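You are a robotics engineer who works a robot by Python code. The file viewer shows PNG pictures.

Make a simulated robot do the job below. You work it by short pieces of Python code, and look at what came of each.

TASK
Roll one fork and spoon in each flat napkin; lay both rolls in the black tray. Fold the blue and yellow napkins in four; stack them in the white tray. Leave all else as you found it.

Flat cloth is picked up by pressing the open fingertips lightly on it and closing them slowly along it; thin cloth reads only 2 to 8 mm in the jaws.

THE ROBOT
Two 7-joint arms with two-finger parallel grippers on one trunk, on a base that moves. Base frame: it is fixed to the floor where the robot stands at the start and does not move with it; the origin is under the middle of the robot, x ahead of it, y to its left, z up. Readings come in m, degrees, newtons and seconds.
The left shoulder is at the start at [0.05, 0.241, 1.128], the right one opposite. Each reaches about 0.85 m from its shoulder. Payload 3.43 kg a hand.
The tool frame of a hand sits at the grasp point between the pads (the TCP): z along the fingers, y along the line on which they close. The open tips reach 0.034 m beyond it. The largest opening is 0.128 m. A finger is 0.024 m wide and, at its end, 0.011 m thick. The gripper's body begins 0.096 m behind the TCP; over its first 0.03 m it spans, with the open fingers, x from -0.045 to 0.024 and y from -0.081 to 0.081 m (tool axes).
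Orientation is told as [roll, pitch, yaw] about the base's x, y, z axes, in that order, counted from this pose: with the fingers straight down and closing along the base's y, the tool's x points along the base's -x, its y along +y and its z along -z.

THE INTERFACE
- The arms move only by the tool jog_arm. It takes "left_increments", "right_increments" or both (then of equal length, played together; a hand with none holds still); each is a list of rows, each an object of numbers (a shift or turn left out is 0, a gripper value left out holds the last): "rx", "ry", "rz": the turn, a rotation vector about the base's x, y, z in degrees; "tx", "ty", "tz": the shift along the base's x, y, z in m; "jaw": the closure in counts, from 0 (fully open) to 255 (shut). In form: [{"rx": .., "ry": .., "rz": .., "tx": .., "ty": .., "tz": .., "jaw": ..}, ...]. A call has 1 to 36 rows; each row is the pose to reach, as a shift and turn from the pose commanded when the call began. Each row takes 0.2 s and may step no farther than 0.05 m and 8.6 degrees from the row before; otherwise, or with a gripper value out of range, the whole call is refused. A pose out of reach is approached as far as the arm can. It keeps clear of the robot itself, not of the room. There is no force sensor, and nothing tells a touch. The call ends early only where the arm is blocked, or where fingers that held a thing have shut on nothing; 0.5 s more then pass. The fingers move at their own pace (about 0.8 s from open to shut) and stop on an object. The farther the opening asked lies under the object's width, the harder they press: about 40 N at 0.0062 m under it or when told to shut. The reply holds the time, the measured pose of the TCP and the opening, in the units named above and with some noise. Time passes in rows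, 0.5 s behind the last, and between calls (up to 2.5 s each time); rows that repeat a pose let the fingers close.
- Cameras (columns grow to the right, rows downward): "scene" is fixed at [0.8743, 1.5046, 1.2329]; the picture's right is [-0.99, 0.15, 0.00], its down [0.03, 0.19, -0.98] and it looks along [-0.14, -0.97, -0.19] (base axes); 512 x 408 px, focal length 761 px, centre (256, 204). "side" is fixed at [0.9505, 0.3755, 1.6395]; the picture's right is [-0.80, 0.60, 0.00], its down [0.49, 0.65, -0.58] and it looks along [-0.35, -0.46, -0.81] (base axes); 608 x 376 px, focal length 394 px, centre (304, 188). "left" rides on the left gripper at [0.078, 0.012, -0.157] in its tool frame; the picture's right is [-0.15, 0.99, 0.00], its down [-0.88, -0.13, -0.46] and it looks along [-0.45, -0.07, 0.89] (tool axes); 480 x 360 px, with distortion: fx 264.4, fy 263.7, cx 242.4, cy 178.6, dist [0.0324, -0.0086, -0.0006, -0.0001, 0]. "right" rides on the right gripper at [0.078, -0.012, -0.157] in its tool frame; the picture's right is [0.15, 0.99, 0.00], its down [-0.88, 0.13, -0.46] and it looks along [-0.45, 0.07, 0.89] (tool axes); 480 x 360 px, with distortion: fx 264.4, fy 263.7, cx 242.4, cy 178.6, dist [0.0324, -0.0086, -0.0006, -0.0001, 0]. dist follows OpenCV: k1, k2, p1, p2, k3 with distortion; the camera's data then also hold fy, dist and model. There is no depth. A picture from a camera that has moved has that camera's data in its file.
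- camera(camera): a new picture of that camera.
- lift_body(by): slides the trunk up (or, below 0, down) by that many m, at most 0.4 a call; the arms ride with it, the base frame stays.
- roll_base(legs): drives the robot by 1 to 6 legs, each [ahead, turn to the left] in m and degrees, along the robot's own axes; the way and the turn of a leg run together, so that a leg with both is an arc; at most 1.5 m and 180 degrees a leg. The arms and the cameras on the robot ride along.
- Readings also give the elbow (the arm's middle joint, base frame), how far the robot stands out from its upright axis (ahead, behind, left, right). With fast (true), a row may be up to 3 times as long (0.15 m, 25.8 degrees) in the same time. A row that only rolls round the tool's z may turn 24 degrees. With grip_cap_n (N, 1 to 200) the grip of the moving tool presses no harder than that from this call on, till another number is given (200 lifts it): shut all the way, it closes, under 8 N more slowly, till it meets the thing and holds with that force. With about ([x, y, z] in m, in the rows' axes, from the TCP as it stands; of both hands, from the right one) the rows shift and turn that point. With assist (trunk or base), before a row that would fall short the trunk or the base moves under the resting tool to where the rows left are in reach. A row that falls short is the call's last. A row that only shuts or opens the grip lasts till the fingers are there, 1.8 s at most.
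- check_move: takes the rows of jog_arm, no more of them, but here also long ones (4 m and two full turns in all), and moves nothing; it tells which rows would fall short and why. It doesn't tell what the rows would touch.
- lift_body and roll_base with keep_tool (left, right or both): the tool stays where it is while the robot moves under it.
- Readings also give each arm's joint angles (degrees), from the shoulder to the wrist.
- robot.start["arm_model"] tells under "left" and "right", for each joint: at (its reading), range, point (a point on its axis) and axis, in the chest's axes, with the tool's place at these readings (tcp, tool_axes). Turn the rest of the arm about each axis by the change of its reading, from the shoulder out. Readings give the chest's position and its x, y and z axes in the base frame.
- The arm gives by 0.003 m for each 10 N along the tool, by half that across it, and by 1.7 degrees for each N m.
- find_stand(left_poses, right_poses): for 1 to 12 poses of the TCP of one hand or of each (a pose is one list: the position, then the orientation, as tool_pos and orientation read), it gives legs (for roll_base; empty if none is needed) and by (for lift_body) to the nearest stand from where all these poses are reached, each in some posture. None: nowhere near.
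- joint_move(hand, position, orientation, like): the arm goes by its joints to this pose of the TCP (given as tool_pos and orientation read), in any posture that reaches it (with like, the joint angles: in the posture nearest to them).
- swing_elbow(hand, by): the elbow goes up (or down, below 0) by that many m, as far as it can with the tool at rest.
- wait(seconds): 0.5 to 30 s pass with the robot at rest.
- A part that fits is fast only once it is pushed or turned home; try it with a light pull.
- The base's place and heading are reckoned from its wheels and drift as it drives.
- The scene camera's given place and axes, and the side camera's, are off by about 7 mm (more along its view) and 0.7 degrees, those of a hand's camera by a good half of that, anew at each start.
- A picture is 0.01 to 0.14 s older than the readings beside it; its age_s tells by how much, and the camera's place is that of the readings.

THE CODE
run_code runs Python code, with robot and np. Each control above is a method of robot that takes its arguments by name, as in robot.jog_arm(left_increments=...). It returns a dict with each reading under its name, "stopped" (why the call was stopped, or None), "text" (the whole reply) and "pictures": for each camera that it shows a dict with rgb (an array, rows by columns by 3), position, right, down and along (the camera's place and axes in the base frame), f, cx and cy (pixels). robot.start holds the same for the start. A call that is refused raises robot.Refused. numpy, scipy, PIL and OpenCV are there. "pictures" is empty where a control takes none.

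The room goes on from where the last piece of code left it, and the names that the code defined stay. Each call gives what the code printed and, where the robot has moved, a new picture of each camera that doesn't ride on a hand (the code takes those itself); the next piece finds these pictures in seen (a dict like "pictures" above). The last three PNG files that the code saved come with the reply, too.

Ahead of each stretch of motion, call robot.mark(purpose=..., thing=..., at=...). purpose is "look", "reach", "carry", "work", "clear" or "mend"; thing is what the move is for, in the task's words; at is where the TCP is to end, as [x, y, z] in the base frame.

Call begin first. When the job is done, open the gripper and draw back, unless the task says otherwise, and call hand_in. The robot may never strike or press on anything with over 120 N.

Request:
begin()

```text
The code runs in /workdir/runs/start0.
t: 0.0
left_tool_pos: [0.3488, 0.132, 1.0371]
left_orientation: [0.0, 0.0, 0.1]
left_finger_gap: 0.1281
left_joint angles: [111.8, 39.2, -85.4, 117.8, 113.7, -97.9, 81.0]
left_elbow: [0.284, 0.422, 1.224]
right_tool_pos: [0.3416, -0.1489, 1.0234]
right_orientation: [0.1, 0.0, 0.1]
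right_finger_gap: 0.1281
right_joint angles: [110.8, 43.2, -86.2, 121.6, -67.4, 97.0, -99.8]
right_elbow: [0.274, -0.439, 1.214]
trunk travel left (down, up): [-0.299, 0.102]
robot x, y, heading: [0.0014, -0.0001, -0.0]
stands out: [0.39, 0.28, 0.48, 0.5]
chest position: [0.0, 0.0, 1.1282]
chest axes: [[1.0, 0.0, 0.0], [0.0, 1.0, 0.0], [0.0, 0.0, 1.0]]
at 0 s; pictures: scene, side
```

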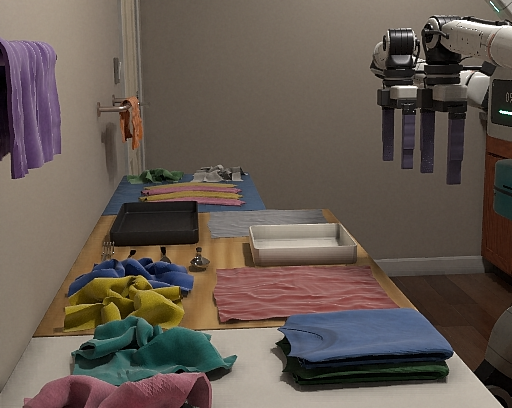

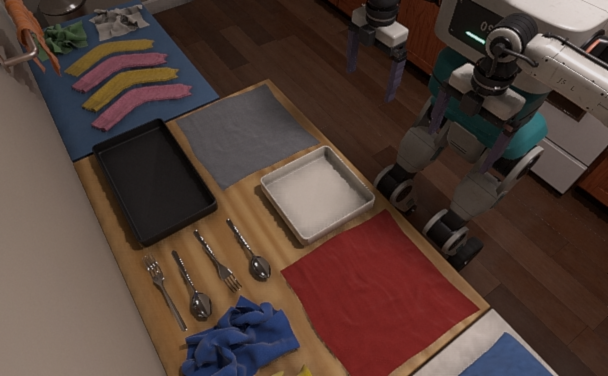

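```python
from PIL import Image
import cv2, json
print(robot.start.keys())
print(robot.start['arm_model'])
P={}
for c in ['scene','side','left','right']:
    r=robot.camera(camera=c)
    P[c]=r['pictures'][c]
    print(c,{k:v for k,v in P[c].items() if k!='rgb'})
def save(p,name,scale=2,box=None):
    im=Image.fromarray(p['rgb'] if isinstance(p,dict) else p)
    if box: im=im.crop(box)
    im=im.resize((int(im.width*scale),int(im.height*scale)),Image.LANCZOS)
    im.save(name)
save(P['side'],'side.png',2.5);save(P['left'],'left.png',2);save(P['right'],'right.png',2)
```

```text
dict_keys(['stopped', 'text', 't', 'left_tool_pos', 'left_orientation', 'left_finger_gap', 'left_joint angles', 'left_elbow', 'right_tool_pos', 'right_orientation', 'right_finger_gap', 'right_joint angles', 'right_elbow', 'trunk travel left (down, up)', 'robot x, y, heading', 'stands out', 'chest position', 'chest axes', 'pictures', 'arm_model'])
{'left': {'at': [111.81, 39.2, -85.42, 117.79, 113.73, -97.91, 81.04], 'range': [[-66.0, 170.0], [-23.0, 147.0], [-147.0, 147.0], [2.0, 144.0], [-164.0, 164.0], [-115.0, 115.0], [-172.0, 172.0]], 'point': [[0.05, 0.1768, 0.0], [0.05, 0.2412, 0.0], [0.1169, 0.2999, 0.0268], [0.2841, 0.4216, 0.0954], [0.317, 0.3317, 0.1167], [0.3488, 0.1322, 0.1449], [0.3488, 0.1321, 0.0899]], 'axis': [[0.0, -1.0, 0.0], [-0.3716, 0.0, 0.9284], [-0.7195, -0.632, -0.288], [0.4172, -0.0618, -0.9067], [-0.1557, 0.9781, -0.1383], [-0.9876, -0.1572, 0.0001], [-0.0001, 0.0008, 1.0]], 'slides': [False, False, False, False, False, False, False], 'tcp': [0.3488, 0.132, -0.0911], 'tool_axes': [[-1.0, -0.0014, -0.0001], [-0.0014, 1.0, -0.0008], [0.0001, -0.0008, -1.0]]}, 'right': {'at': [110.79, 43.21, -86.17, 121.59, -67.44, 97.01, -99.79], 'range': [[-66.0, 170.0], [-23.0, 147.0], [-147.0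, 147.0], [2.0, 144.0], [-164.0, 164.0], [-115.0, 115.0], [-172.0, 172.0]], 'point': [[0.05, -0.1767, 0.0], [0.05, -0.2411, 0.0], [0.1134, -0.3048, 0.0241], [0.2735, -0.4388, 0.0863], [0.3076, -0.349, 0.1058], [0.3416, -0.1495, 0.1312], [0.3416, -0.1493, 0.0762]], 'axis': [[0.0, -1.0, 0.0], [0.355, 0.0, -0.9349], [0.6814, -0.6847, 0.2587], [-0.397, -0.0487, 0.9165], [0.1668, 0.9781, 0.1243], [-0.9858, 0.168, 0.0006], [-0.0002, 0.0023, -1.0]], 'slides': [False, False, False, False, False, False, False], 'tcp': [0.3416, -0.1489, -0.1048], 'tool_axes': [[-1.0, -0.0021, 0.0002], [-0.0021, 1.0, 0.0023], [-0.0002, 0.0023, -1.0]]}}
scene {'position': array([0.8743, 1.5046, 1.2329]), 'right': array([-0.9894,  0.1452,  0.    ]), 'down': array([ 0.0282,  0.1924, -0.9809]), 'along': array([-0.1424, -0.9705, -0.1945]), 'f': 761.3, 'cx': 256.0, 'cy': 204.0, 'age_s': 0.044}
side {'position': array([0.9505, 0.3755, 1.6395]), 'right': array([-0.7983,  0.6023,  0.    ]), 'down': array([ 0.4902,  0.6498, -0.5809]), 'along': array([-0.3499, -0.4638, -0.8139]), 'f': 394.2, 'cx': 304.0, 'cy': 188.0, 'age_s': 0.055}
left {'position': array([0.2702, 0.1444, 1.1937]), 'right': array([ 1.456e-01,  9.893e-01, -2.000e-04]), 'down': array([ 0.8814, -0.1296,  0.4543]), 'along': array([ 0.4494, -0.0663, -0.8908]), 'f': 264.4, 'cx': 242.4, 'cy': 178.6, 'fy': 263.7, 'dist': array([ 0.0324, -0.0086, -0.0006, -0.0001,  0.    ]), 'model': 'radial', 'age_s': 0.041}
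right {'position': array([ 0.2632, -0.1601,  1.179 ]), 'right': array([-0.1478,  0.989 ,  0.0032]), 'down': array([0.8813, 0.1303, 0.4542]), 'along': array([ 0.4489,  0.07  , -0.8909]), 'f': 264.4, 'cx': 242.4, 'cy': 178.6, 'fy': 263.7, 'dist': array([ 0.0324, -0.0086, -0.0006, -0.0001,  0.    ]), 'model': 'radial', 'age_s': 0.022}
at 0 s; pictures: side.png, left.png, right.png
```

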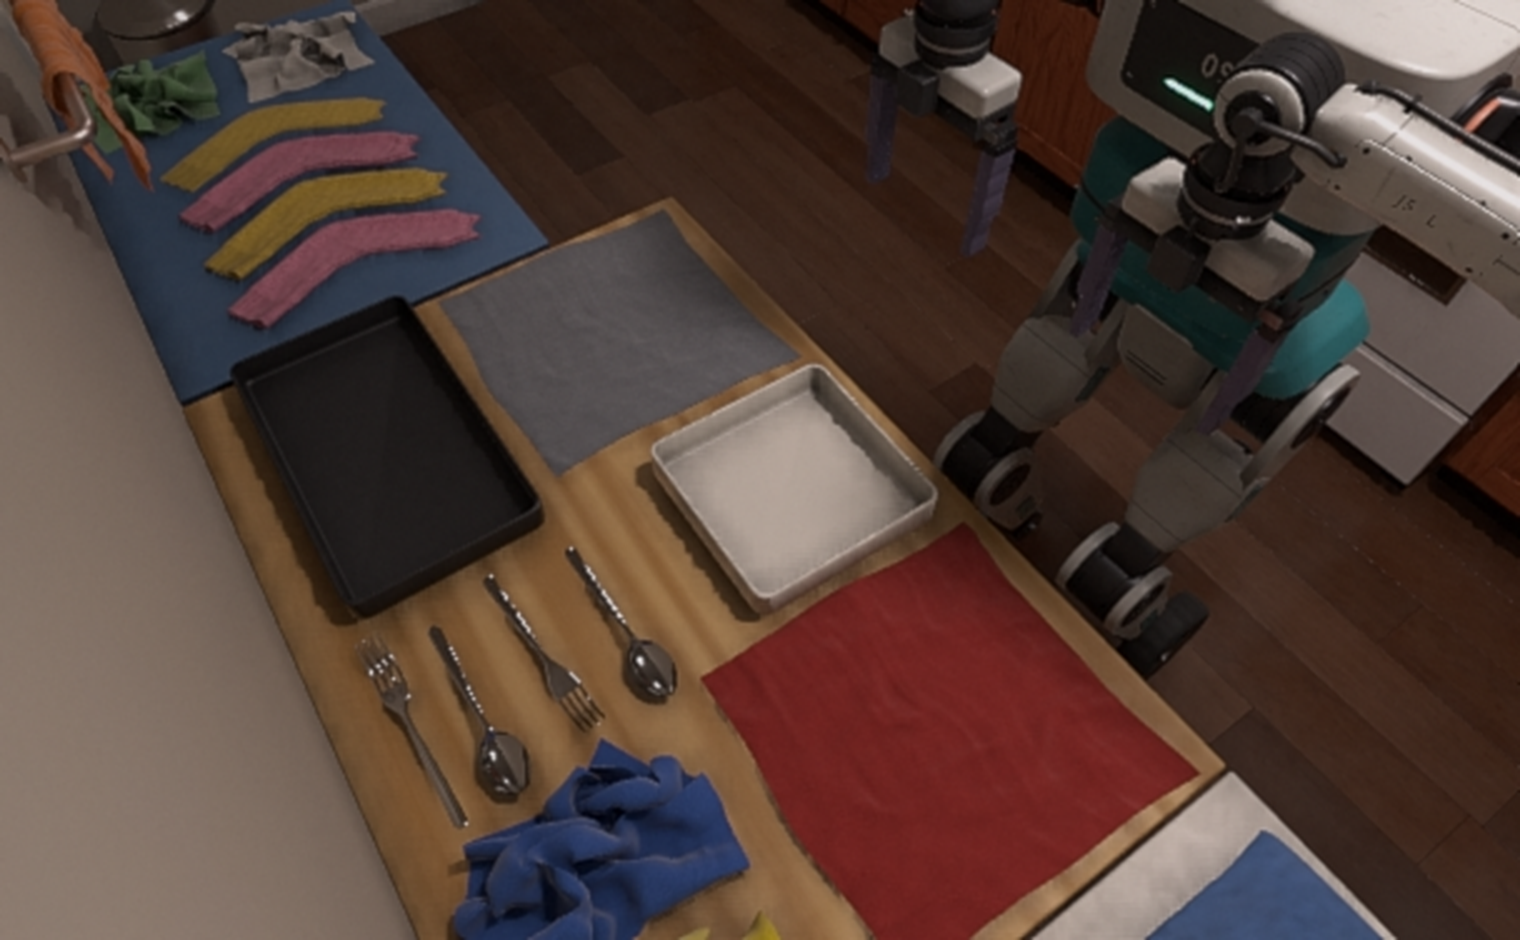

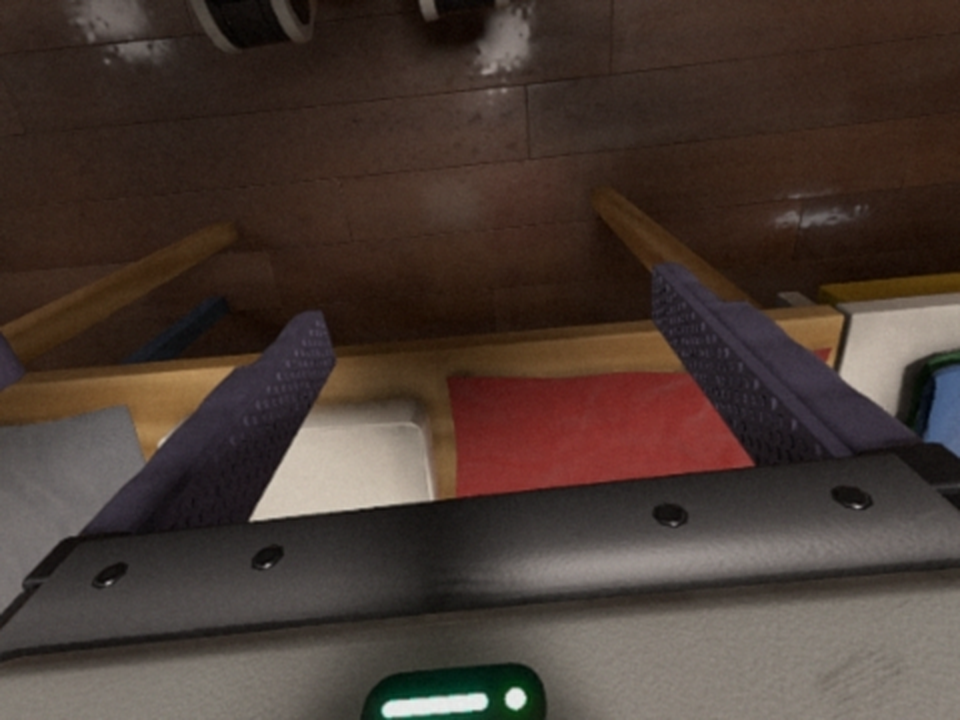

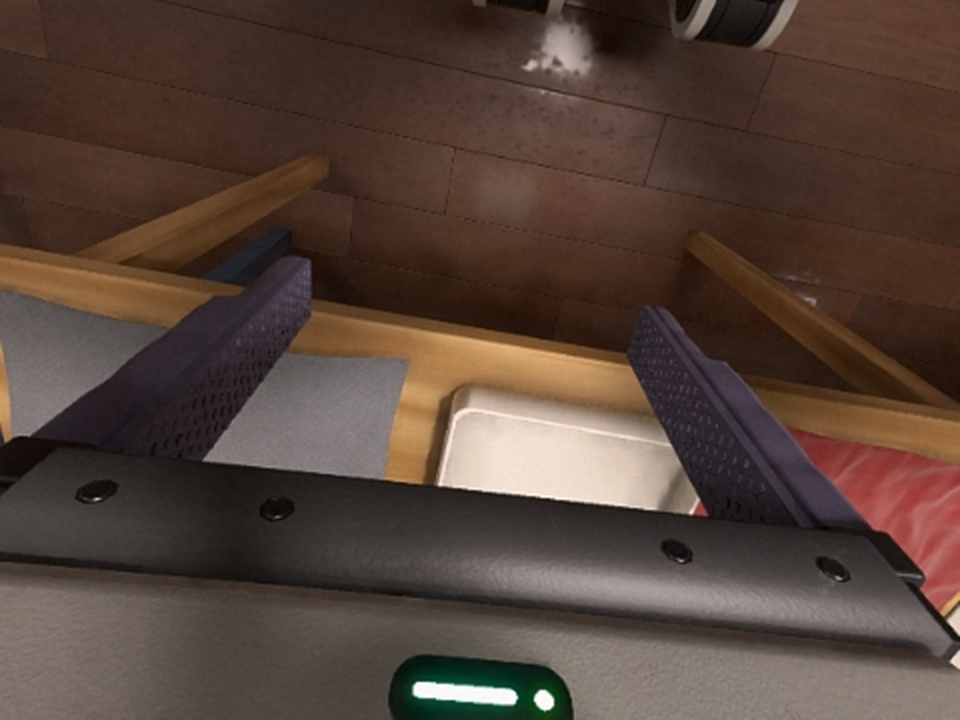

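```python
save(P['scene'],'scene.png',4,(20,150,470,408))
save(P['side'],'side1.png',5,(120,200,320,376))
def ray(p,u,v):
    if 'dist' in p:
        K=np.array([[p['f'],0,p['cx']],[0,p['fy'],p['cy']],[0,0,1]])
        x,y=cv2.undistortPoints(np.array([[[u,v]]],float),K,np.array(p['dist']))[0,0]
    else:
        x,y=(u-p['cx'])/p['f'],(v-p['cy'])/p['f']
    d=np.array(p['right'])*x+np.array(p['down'])*y+np.array(p['along'])
    return np.array(p['position']),d/np.linalg.norm(d)
def onz(p,u,v,z):
    o,d=ray(p,u,v); return o+d*(z-o[2])/d[2]
def tri(obs):
    A=np.zeros((3,3));b=np.zeros(3);R=[]
    for p,u,v in obs:
        o,d=ray(p,u,v);M=np.eye(3)-np.outer(d,d);A+=M;b+=M@o;R.append((o,M))
    X=np.linalg.solve(A,b)
    return X,[round(float(np.linalg.norm(M@(X-o))),4) for o,M in R]
def proj(p,X):
    X=np.atleast_2d(np.array(X,float))-p['position']
    c=np.stack([X@p['right'],X@p['down'],X@p['along']],1)
    x=c[:,0]/c[:,2];y=c[:,1]/c[:,2]
    if 'dist' in p:
        k1,k2,p1,p2,k3=p['dist'];r2=x*x+y*y;f=1+k1*r2+k2*r2*r2+k3*r2**3
        x,y=x*f+2*p1*x*y+p2*(r2+2*x*x),y*f+p1*(r2+2*y*y)+2*p2*x*y
    return np.stack([p['cx']+p['f']*x,p['cy']+p.get('fy',p['f'])*y],1)
np.set_printoptions(precision=4,suppress=True,linewidth=160)
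# red near right corner
print(tri([(P['side'],966/2.5,523/2.5),(P['left'],447/2,377/2)]))
print(tri([(P['side'],800/2.5,357/2.5),(P['left'],128/2,406/2),(P['right'],410/2,358/2)]))
print(tri([(P['side'],1225/2.5,768/2.5),(P['left'],843/2,314/2),(P['scene'],416,308)]))
print(tri([(P['side'],702/2.5,679/2.5),(P['scene'],217,270)]))
```

```text
(array([0.4737, 0.0822, 0.8178]), [0.0012, 0.0012])
(array([ 0.4636, -0.191 ,  0.809 ]), [0.0039, 0.0032, 0.0045])
(array([0.4608, 0.3885, 0.8246]), [0.0116, 0.0026, 0.012])
(array([0.7564, 0.0541, 0.8079]), [0.0171, 0.0171])
at 0 s; pictures: scene.png, side1.png
```

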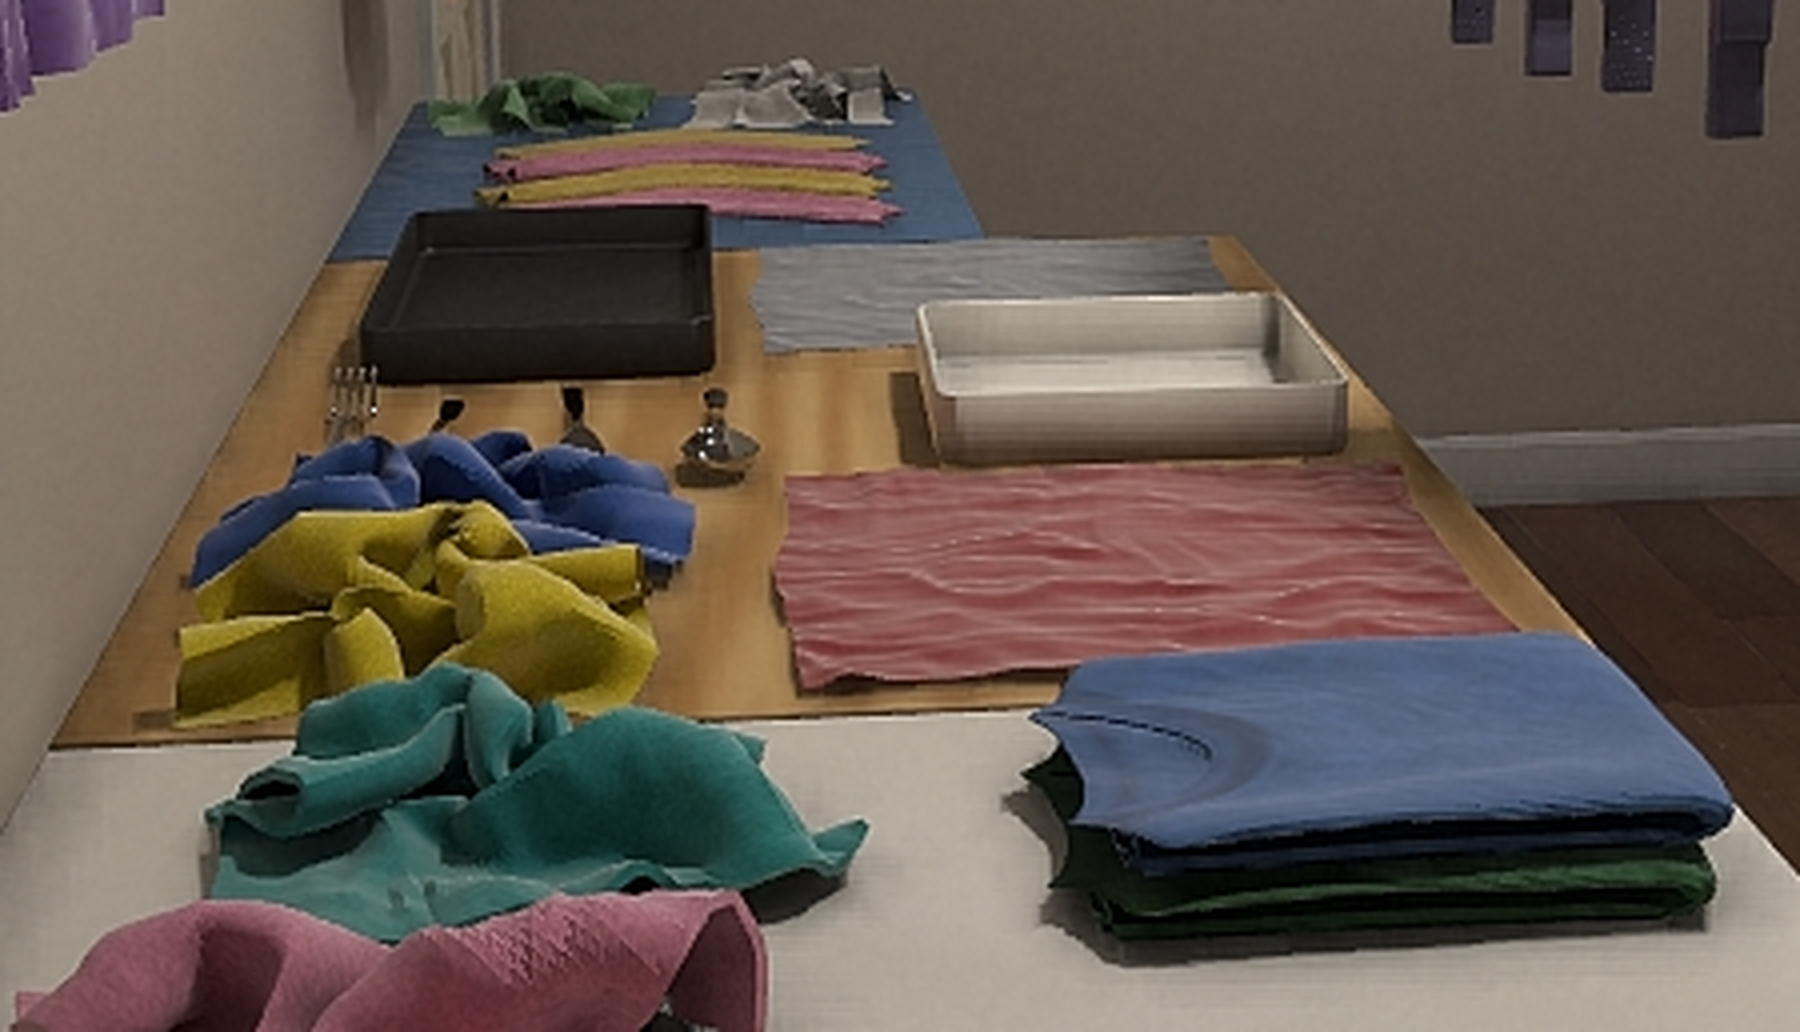

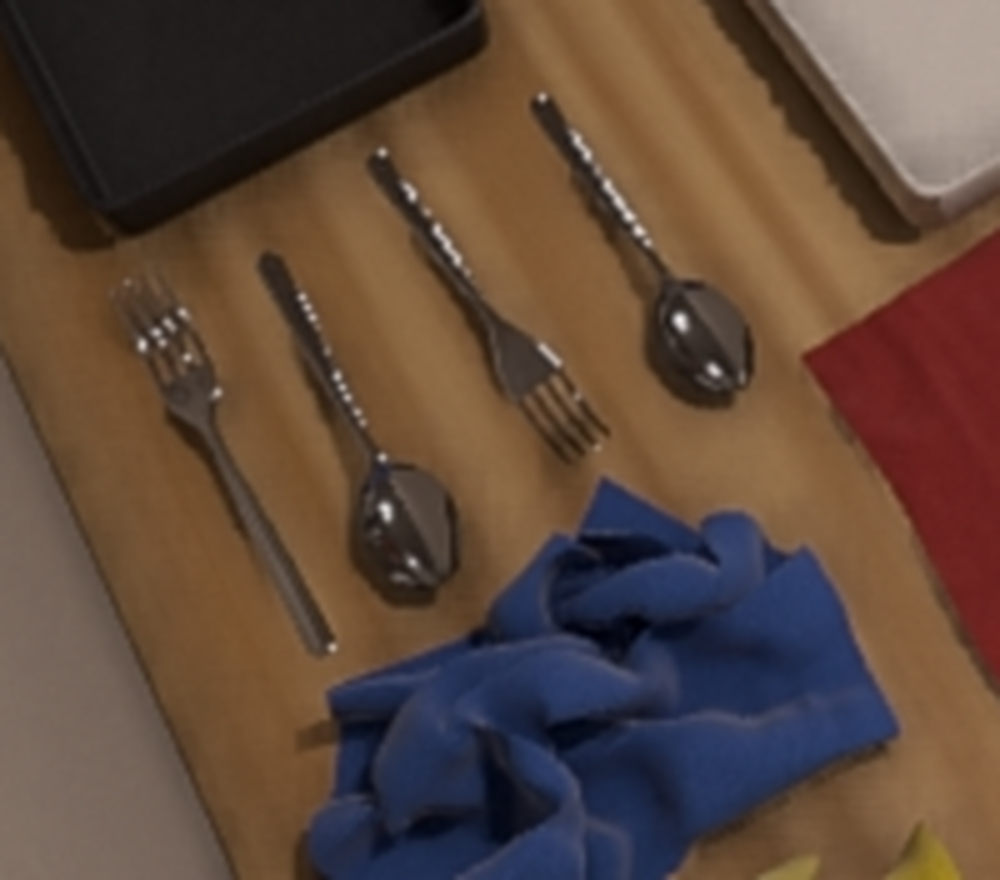

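```python
def ortho(p,z,xr=(0.35,1.15),yr=(-0.65,0.55),res=0.001,grid=0.05,name=None,gain=1.0):
    # picture: up = +x, left = +y
    xs=np.arange(xr[1],xr[0],-res);ys=np.arange(yr[1],yr[0],-res)
    X,Y=np.meshgrid(xs,ys,indexing='ij')
    pts=np.stack([X.ravel(),Y.ravel(),np.full(X.size,z)],1)
    uv=proj(p,pts).astype(np.float32)
    dep=(pts-p['position'])@p['along']
    uv[dep<0.02]=-100
    if 'dist' in p:
        c=(pts-p['position']); rr=np.hypot(c@p['right'],c@p['down'])/np.maximum(dep,1e-6); uv[rr>1.4]=-100
    im=cv2.remap(p['rgb'],uv[:,0].reshape(X.shape),uv[:,1].reshape(X.shape),cv2.INTER_CUBIC)
    im=np.clip(im.astype(float)*gain,0,255).astype(np.uint8)
    if grid:
        ov=im.copy()
        for x in np.arange(np.ceil(xr[0]/grid)*grid,xr[1],grid):
            r=int(round((xr[1]-x)/res));cv2.line(ov,(0,r),(im.shape[1],r),(0,255,255),1)
        for y in np.arange(np.ceil(yr[0]/grid)*grid,yr[1],grid):
            c=int(round((yr[1]-y)/res));cv2.line(ov,(c,0),(c,im.shape[0]),(0,255,255),1)
        im=cv2.addWeighted(ov,0.25,im,0.75,0)
        for x in np.arange(np.ceil(xr[0]/grid)*grid,xr[1],grid):
            r=int(round((xr[1]-x)/res));cv2.putText(im,'%.2f'%x,(2,r+4),0,0.4,(255,255,255),1)
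        for y in np.arange(np.ceil(yr[0]/grid)*grid,yr[1],grid):
            c=int(round((yr[1]-y)/res));cv2.putText(im,'%.2f'%y,(c-16,12),0,0.4,(255,255,255),1)
    if name: Image.fromarray(im).save(name)
    return im
ortho(P['side'],0.815,name='o1.png',gain=1.4,res=0.0008);
ortho(P['scene'],0.815,name='o2.png',res=0.001);
a=ortho(P['left'],0.815,xr=(0.35,0.65));b=ortho(P['right'],0.815,xr=(0.35,0.65))
Image.fromarray(np.vstack([a,b])).save('o3.png')
```

```text
at 0 s; pictures: o1.png, o2.png, o3.png
```

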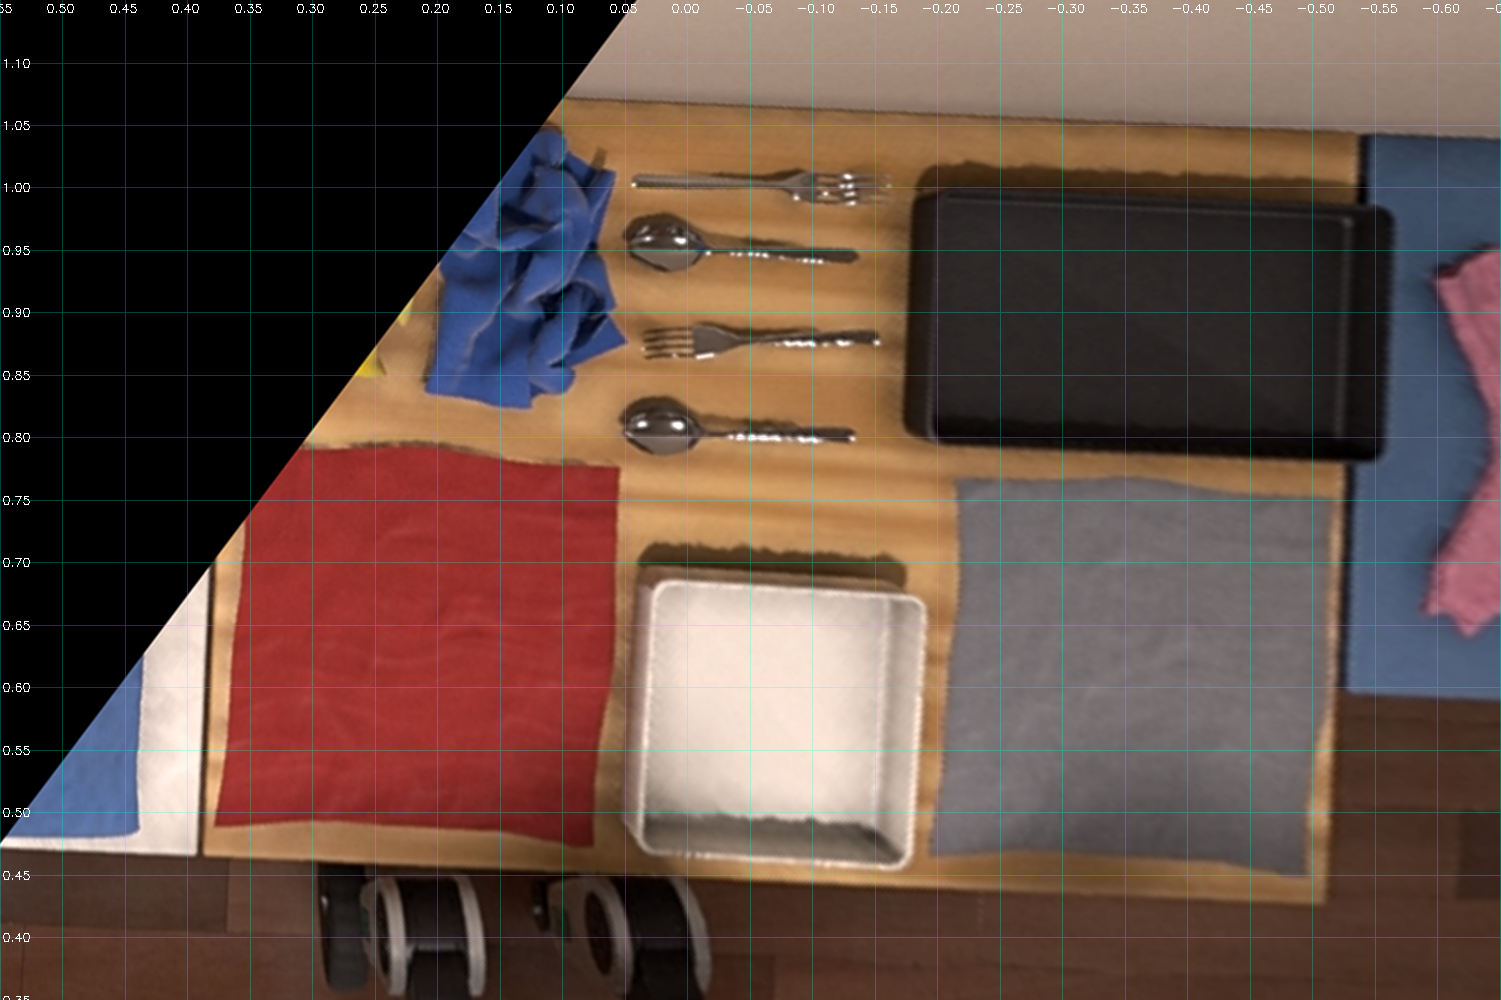

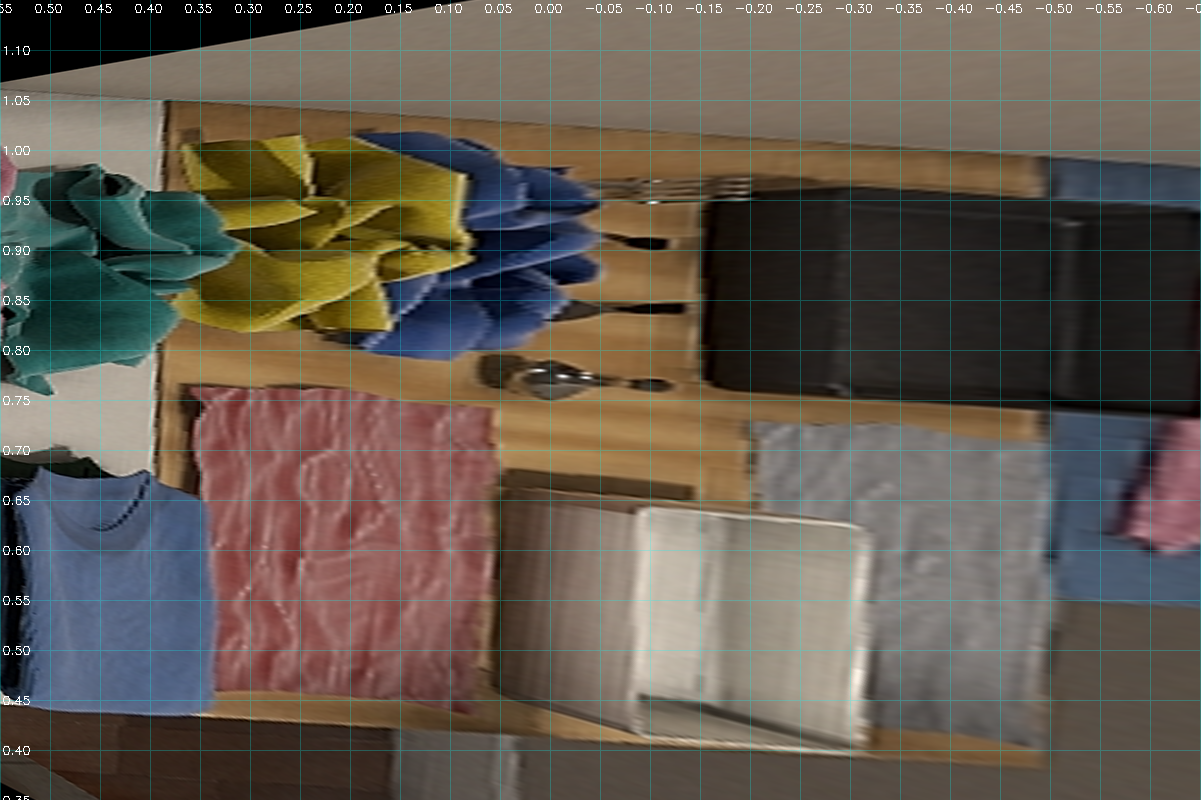

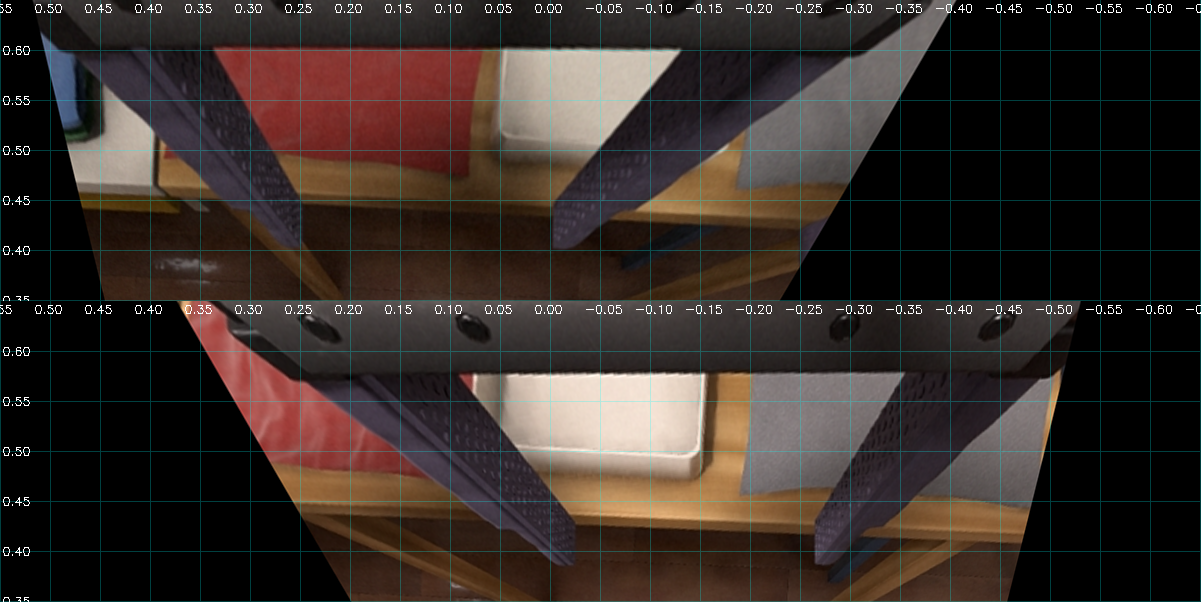

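```python
import time
def avg(c,n=6):
    ps=[robot.camera(camera=c)['pictures'][c] for i in range(n)]
    p=dict(ps[-1]);p['rgb']=np.round(np.mean([q['rgb'] for q in ps],0)).astype(np.uint8);return p
t0=time.time();S0=avg('side');C0=avg('scene');print(time.time()-t0)
def gam(p,g=0.7):
    a=p['rgb'] if isinstance(p,dict) else p
    return (255*(a/255.)**g).astype(np.uint8)
save(gam(S0),'a.png',4.5,(330,0,608,290))
save(gam(C0),'b.png',3.2,(340,0,512,408))
r=robot.camera(camera='side');print(r['text'])
```

```text
2.610008955001831
taken
at 0 s; pictures: a.png, b.png
```

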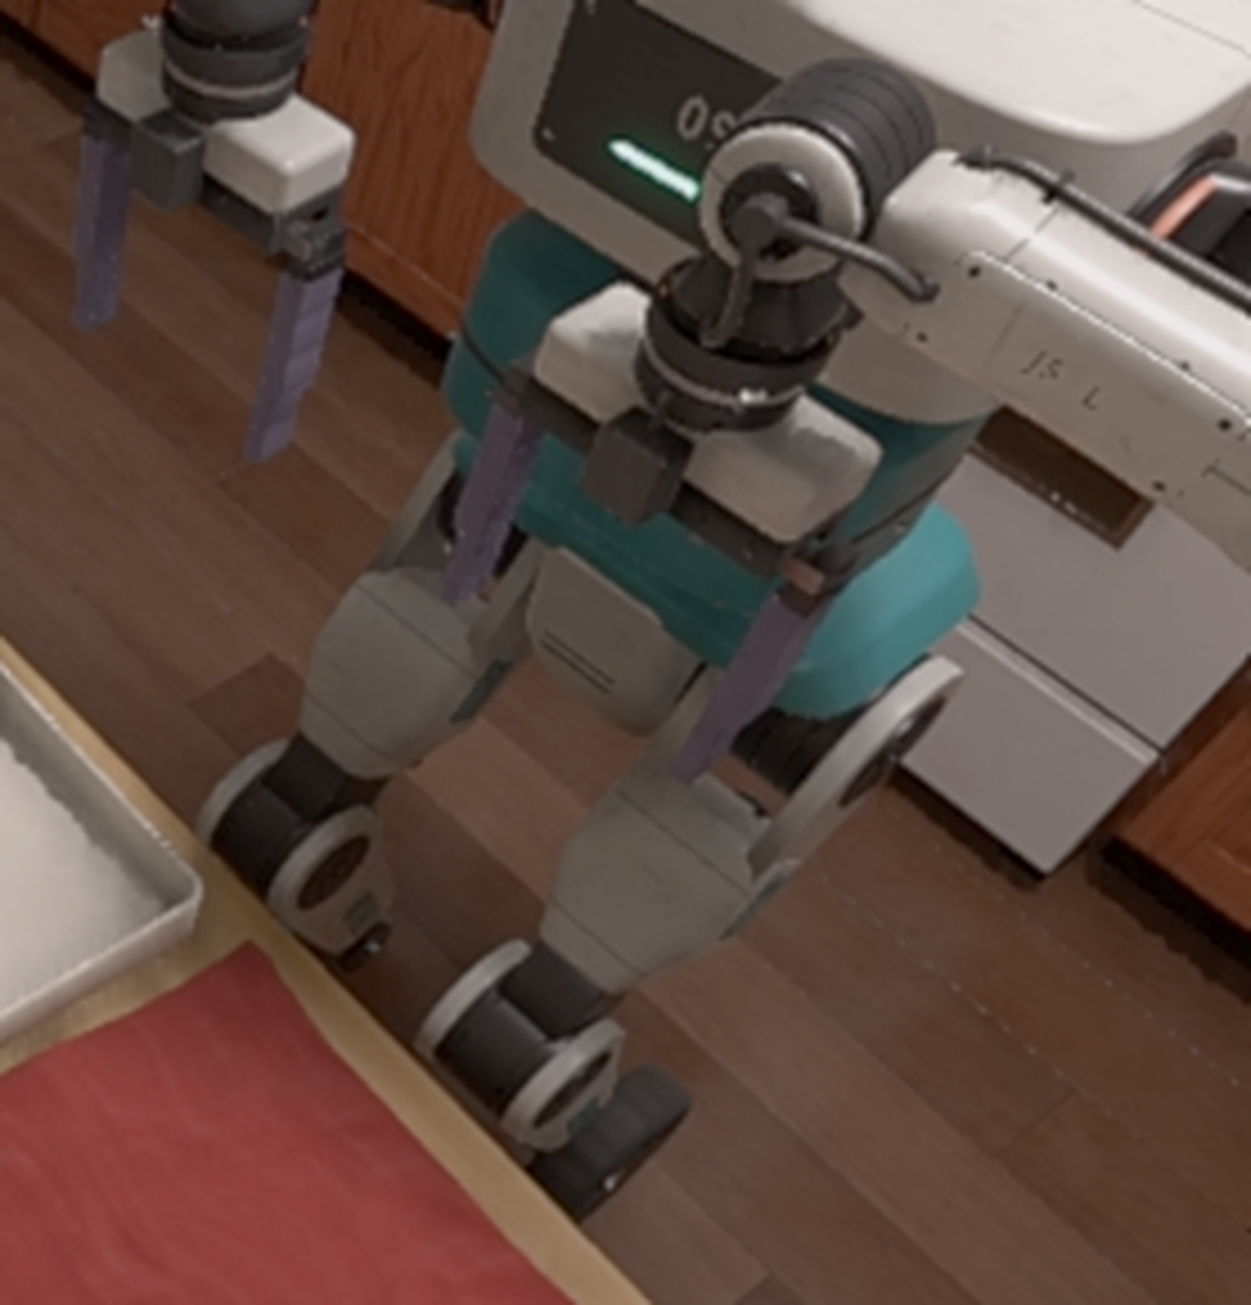

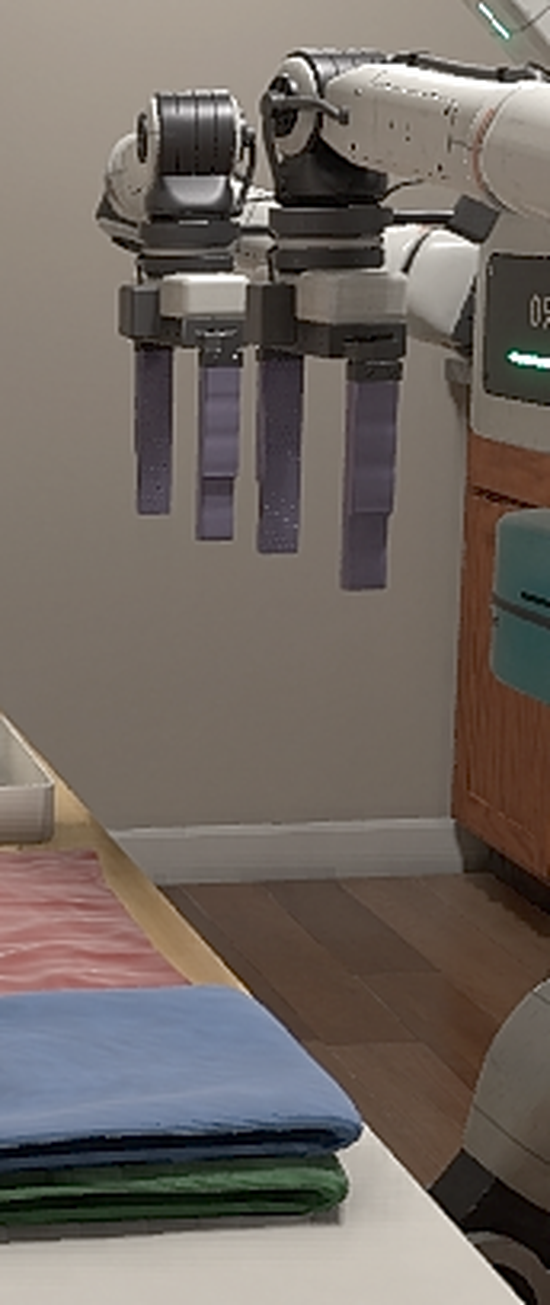

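```python
from scipy.spatial.transform import Rotation as Rot
R0=np.array([[-1,0,0],[0,1,0],[0,0,-1.]])
def rpy2R(o): return Rot.from_euler('xyz',o,degrees=True).as_matrix()@R0
def R2rpy(R): return Rot.from_matrix(R@R0.T).as_euler('xyz',degrees=True)
def tips(pos,R,gap):
    out=[]
    for s in (1,-1):
        for yy in (gap/2,gap/2+0.011):
            for xx in (0.012,-0.012):
                out.append(pos+R@np.array([xx,s*yy,0.034]))
    return np.array(out)
st=robot.start
TL=tips(np.array(st['left_tool_pos']),rpy2R(st['left_orientation']),0.1281)
TR=tips(np.array(st['right_tool_pos']),rpy2R(st['right_orientation']),0.1281)
L0=avg('left');Rr0=avg('right')
def crop(p,box,scale,pts=None,g=0.7,name=None,tick=10):
    a=gam(p,g);im=Image.fromarray(a).crop(box);im=np.array(im.resize((int(im.width*scale),int(im.height*scale)),Image.BICUBIC))
    if pts is not None:
        for u,v in proj(p,pts):
            cv2.circle(im,(int(round((u-box[0]+.5)*scale-.5)),int(round((v-box[1]+.5)*scale-.5))),2,(0,255,0),-1)
    if tick:
        for u in range(int(np.ceil(box[0]/tick))*tick,box[2],tick):
            c=int((u-box[0]+.5)*scale);cv2.line(im,(c,0),(c,6),(255,255,0),1);cv2.putText(im,str(u),(c-12,18),0,0.38,(255,255,0),1)
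        for v in range(int(np.ceil(box[1]/tick))*tick,box[3],tick):
            c=int((v-box[1]+.5)*scale);cv2.line(im,(0,c),(6,c),(255,255,0),1);cv2.putText(im,str(v),(8,c+4),0,0.38,(255,255,0),1)
    if name: Image.fromarray(im).save(name)
    return im
T=np.vstack([TL,TR])
crop(C0,(370,130,480,200),10,T,name='a.png');crop(S0,(335,50,505,190),8,T,name='b.png')
Image.fromarray(np.vstack([crop(L0,(120,110,380,200),5,TL),crop(Rr0,(120,110,380,200),5,TR)])).save('c.png')
print(proj(C0,T));print(proj(S0,T));print(proj(L0,TL),proj(Rr0,TR))
```

```text
[[443.0983 181.2801]
 [430.5416 181.5992]
 [445.436  182.2713]
 [432.7878 182.5953]
 [418.2995 170.7657]
 [406.7181 171.0345]
 [416.3583 169.9427]
 [404.8537 170.2077]
 [396.7387 166.3665]
 [386.17   166.6016]
 [398.3883 167.0876]
 [387.7548 167.3258]
 [378.9759 158.6019]
 [369.1076 158.8057]
 [377.5648 157.9851]
 [367.7524 158.1865]]
[[488.5016 164.8952]
 [481.0846 170.4105]
 [492.8891 168.2202]
 [485.4711 173.8054]
 [441.1676 129.0236]
 [433.7988 133.8131]
 [437.4005 126.1687]
 [430.0383 130.9027]
 [393.7426  95.1999]
 [386.6086  99.2648]
 [396.9649  97.646 ]
 [389.8211 101.7546]
 [358.5961  68.5202]
 [351.5895  72.1236]
 [355.7684  66.3737]
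 [348.7736  69.9412]]
[[324.6451 131.7891]
 [324.8194 161.2953]
 [339.8481 129.5922]
 [339.2112 159.356 ]
 [157.0212 155.4811]
 [165.7169 182.5954]
 [143.179  157.3935]
 [152.5607 184.3452]] [[325.7654 155.4317]
 [317.1766 182.6777]
 [339.6707 157.3321]
 [330.391  184.4134]
 [157.1216 131.8503]
 [157.1441 161.5258]
 [141.8003 129.6602]
 [142.6455 159.5976]]
at 0 s; pictures: a.png, b.png, c.png
```

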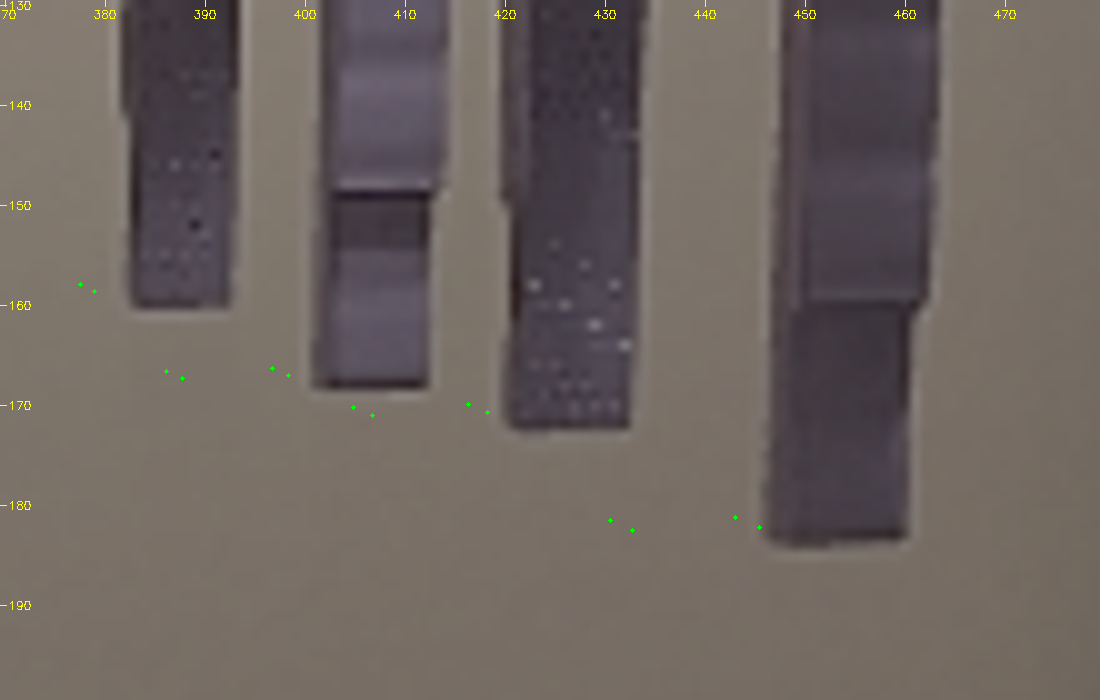

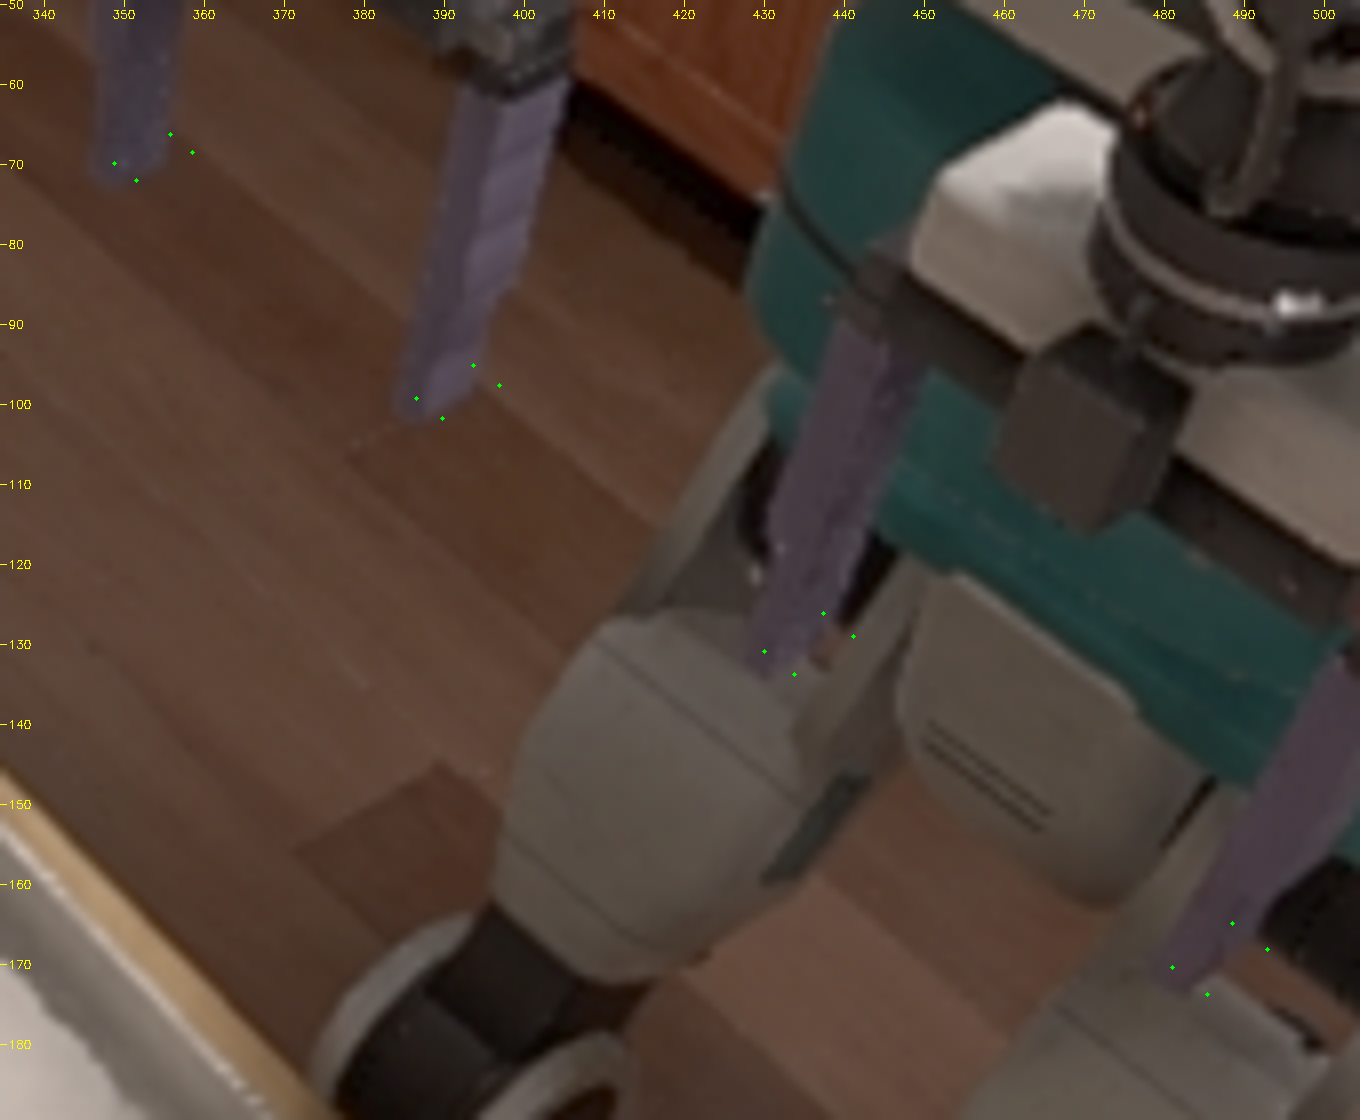

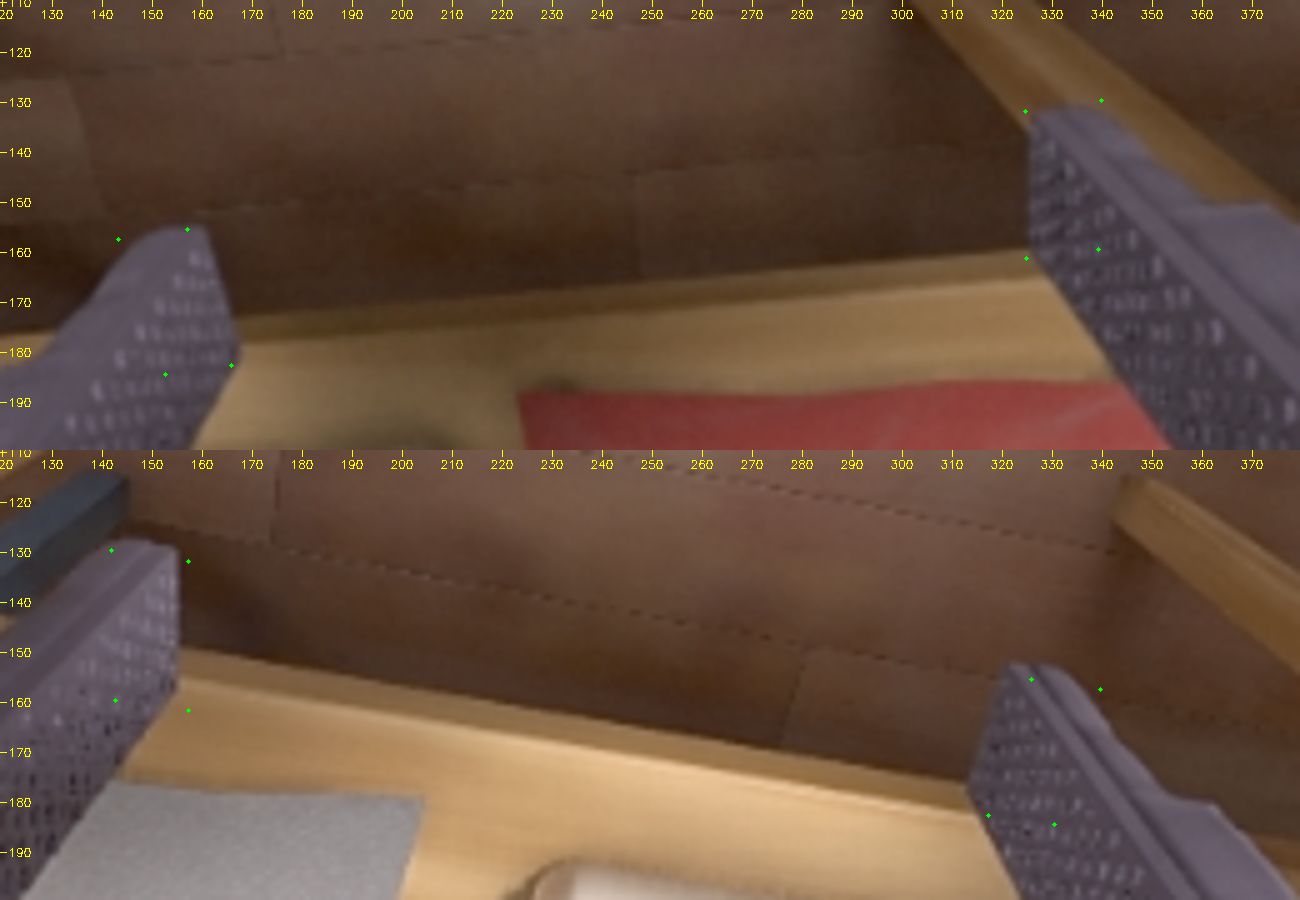

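```python
def patches(items,name,hw=12,scale=12,cols=5,g=0.7):
    ims=[]
    for p,u,v in items:
        u=int(u);v=int(v);im=crop(p,(u-hw,v-hw,u+hw,v+hw),scale,g=g,tick=max(5,int(40/scale/5+.99)*5));ims.append(im)
    while len(ims)%cols: ims.append(np.zeros_like(ims[0]))
    Image.fromarray(np.vstack([np.hstack(ims[i:i+cols]) for i in range(0,len(ims),cols)])).save(name)
patches([(S0,386,209),(S0,281,272),(S0,480,309),(S0,490,307),(S0,320,143),(S0,224,190),(S0,266,84),(S0,176,121),(S0,268,79),(S0,74,162),(S0,300,347),(S0,241,296),(S0,229,219),(S0,196,230),(S0,174,251)],'a.png')
patches([(C0,370,266),(C0,216,270),(C0,220,321),(C0,33,336),(C0,211,238),(C0,321,209),(C0,208,213),(C0,327,209),(C0,101,216),(C0,192,290),(C0,199,248),(C0,163,247),(C0,133,250),(C0,65,330),(C0,65,307)],'b.png')
patches([(L0,224,188),(L0,64,203),(L0,414,175),(L0,421,157),(Rr0,204,179)],'c.png')
```

```text
at 0 s; pictures: a.png, b.png, c.png
```

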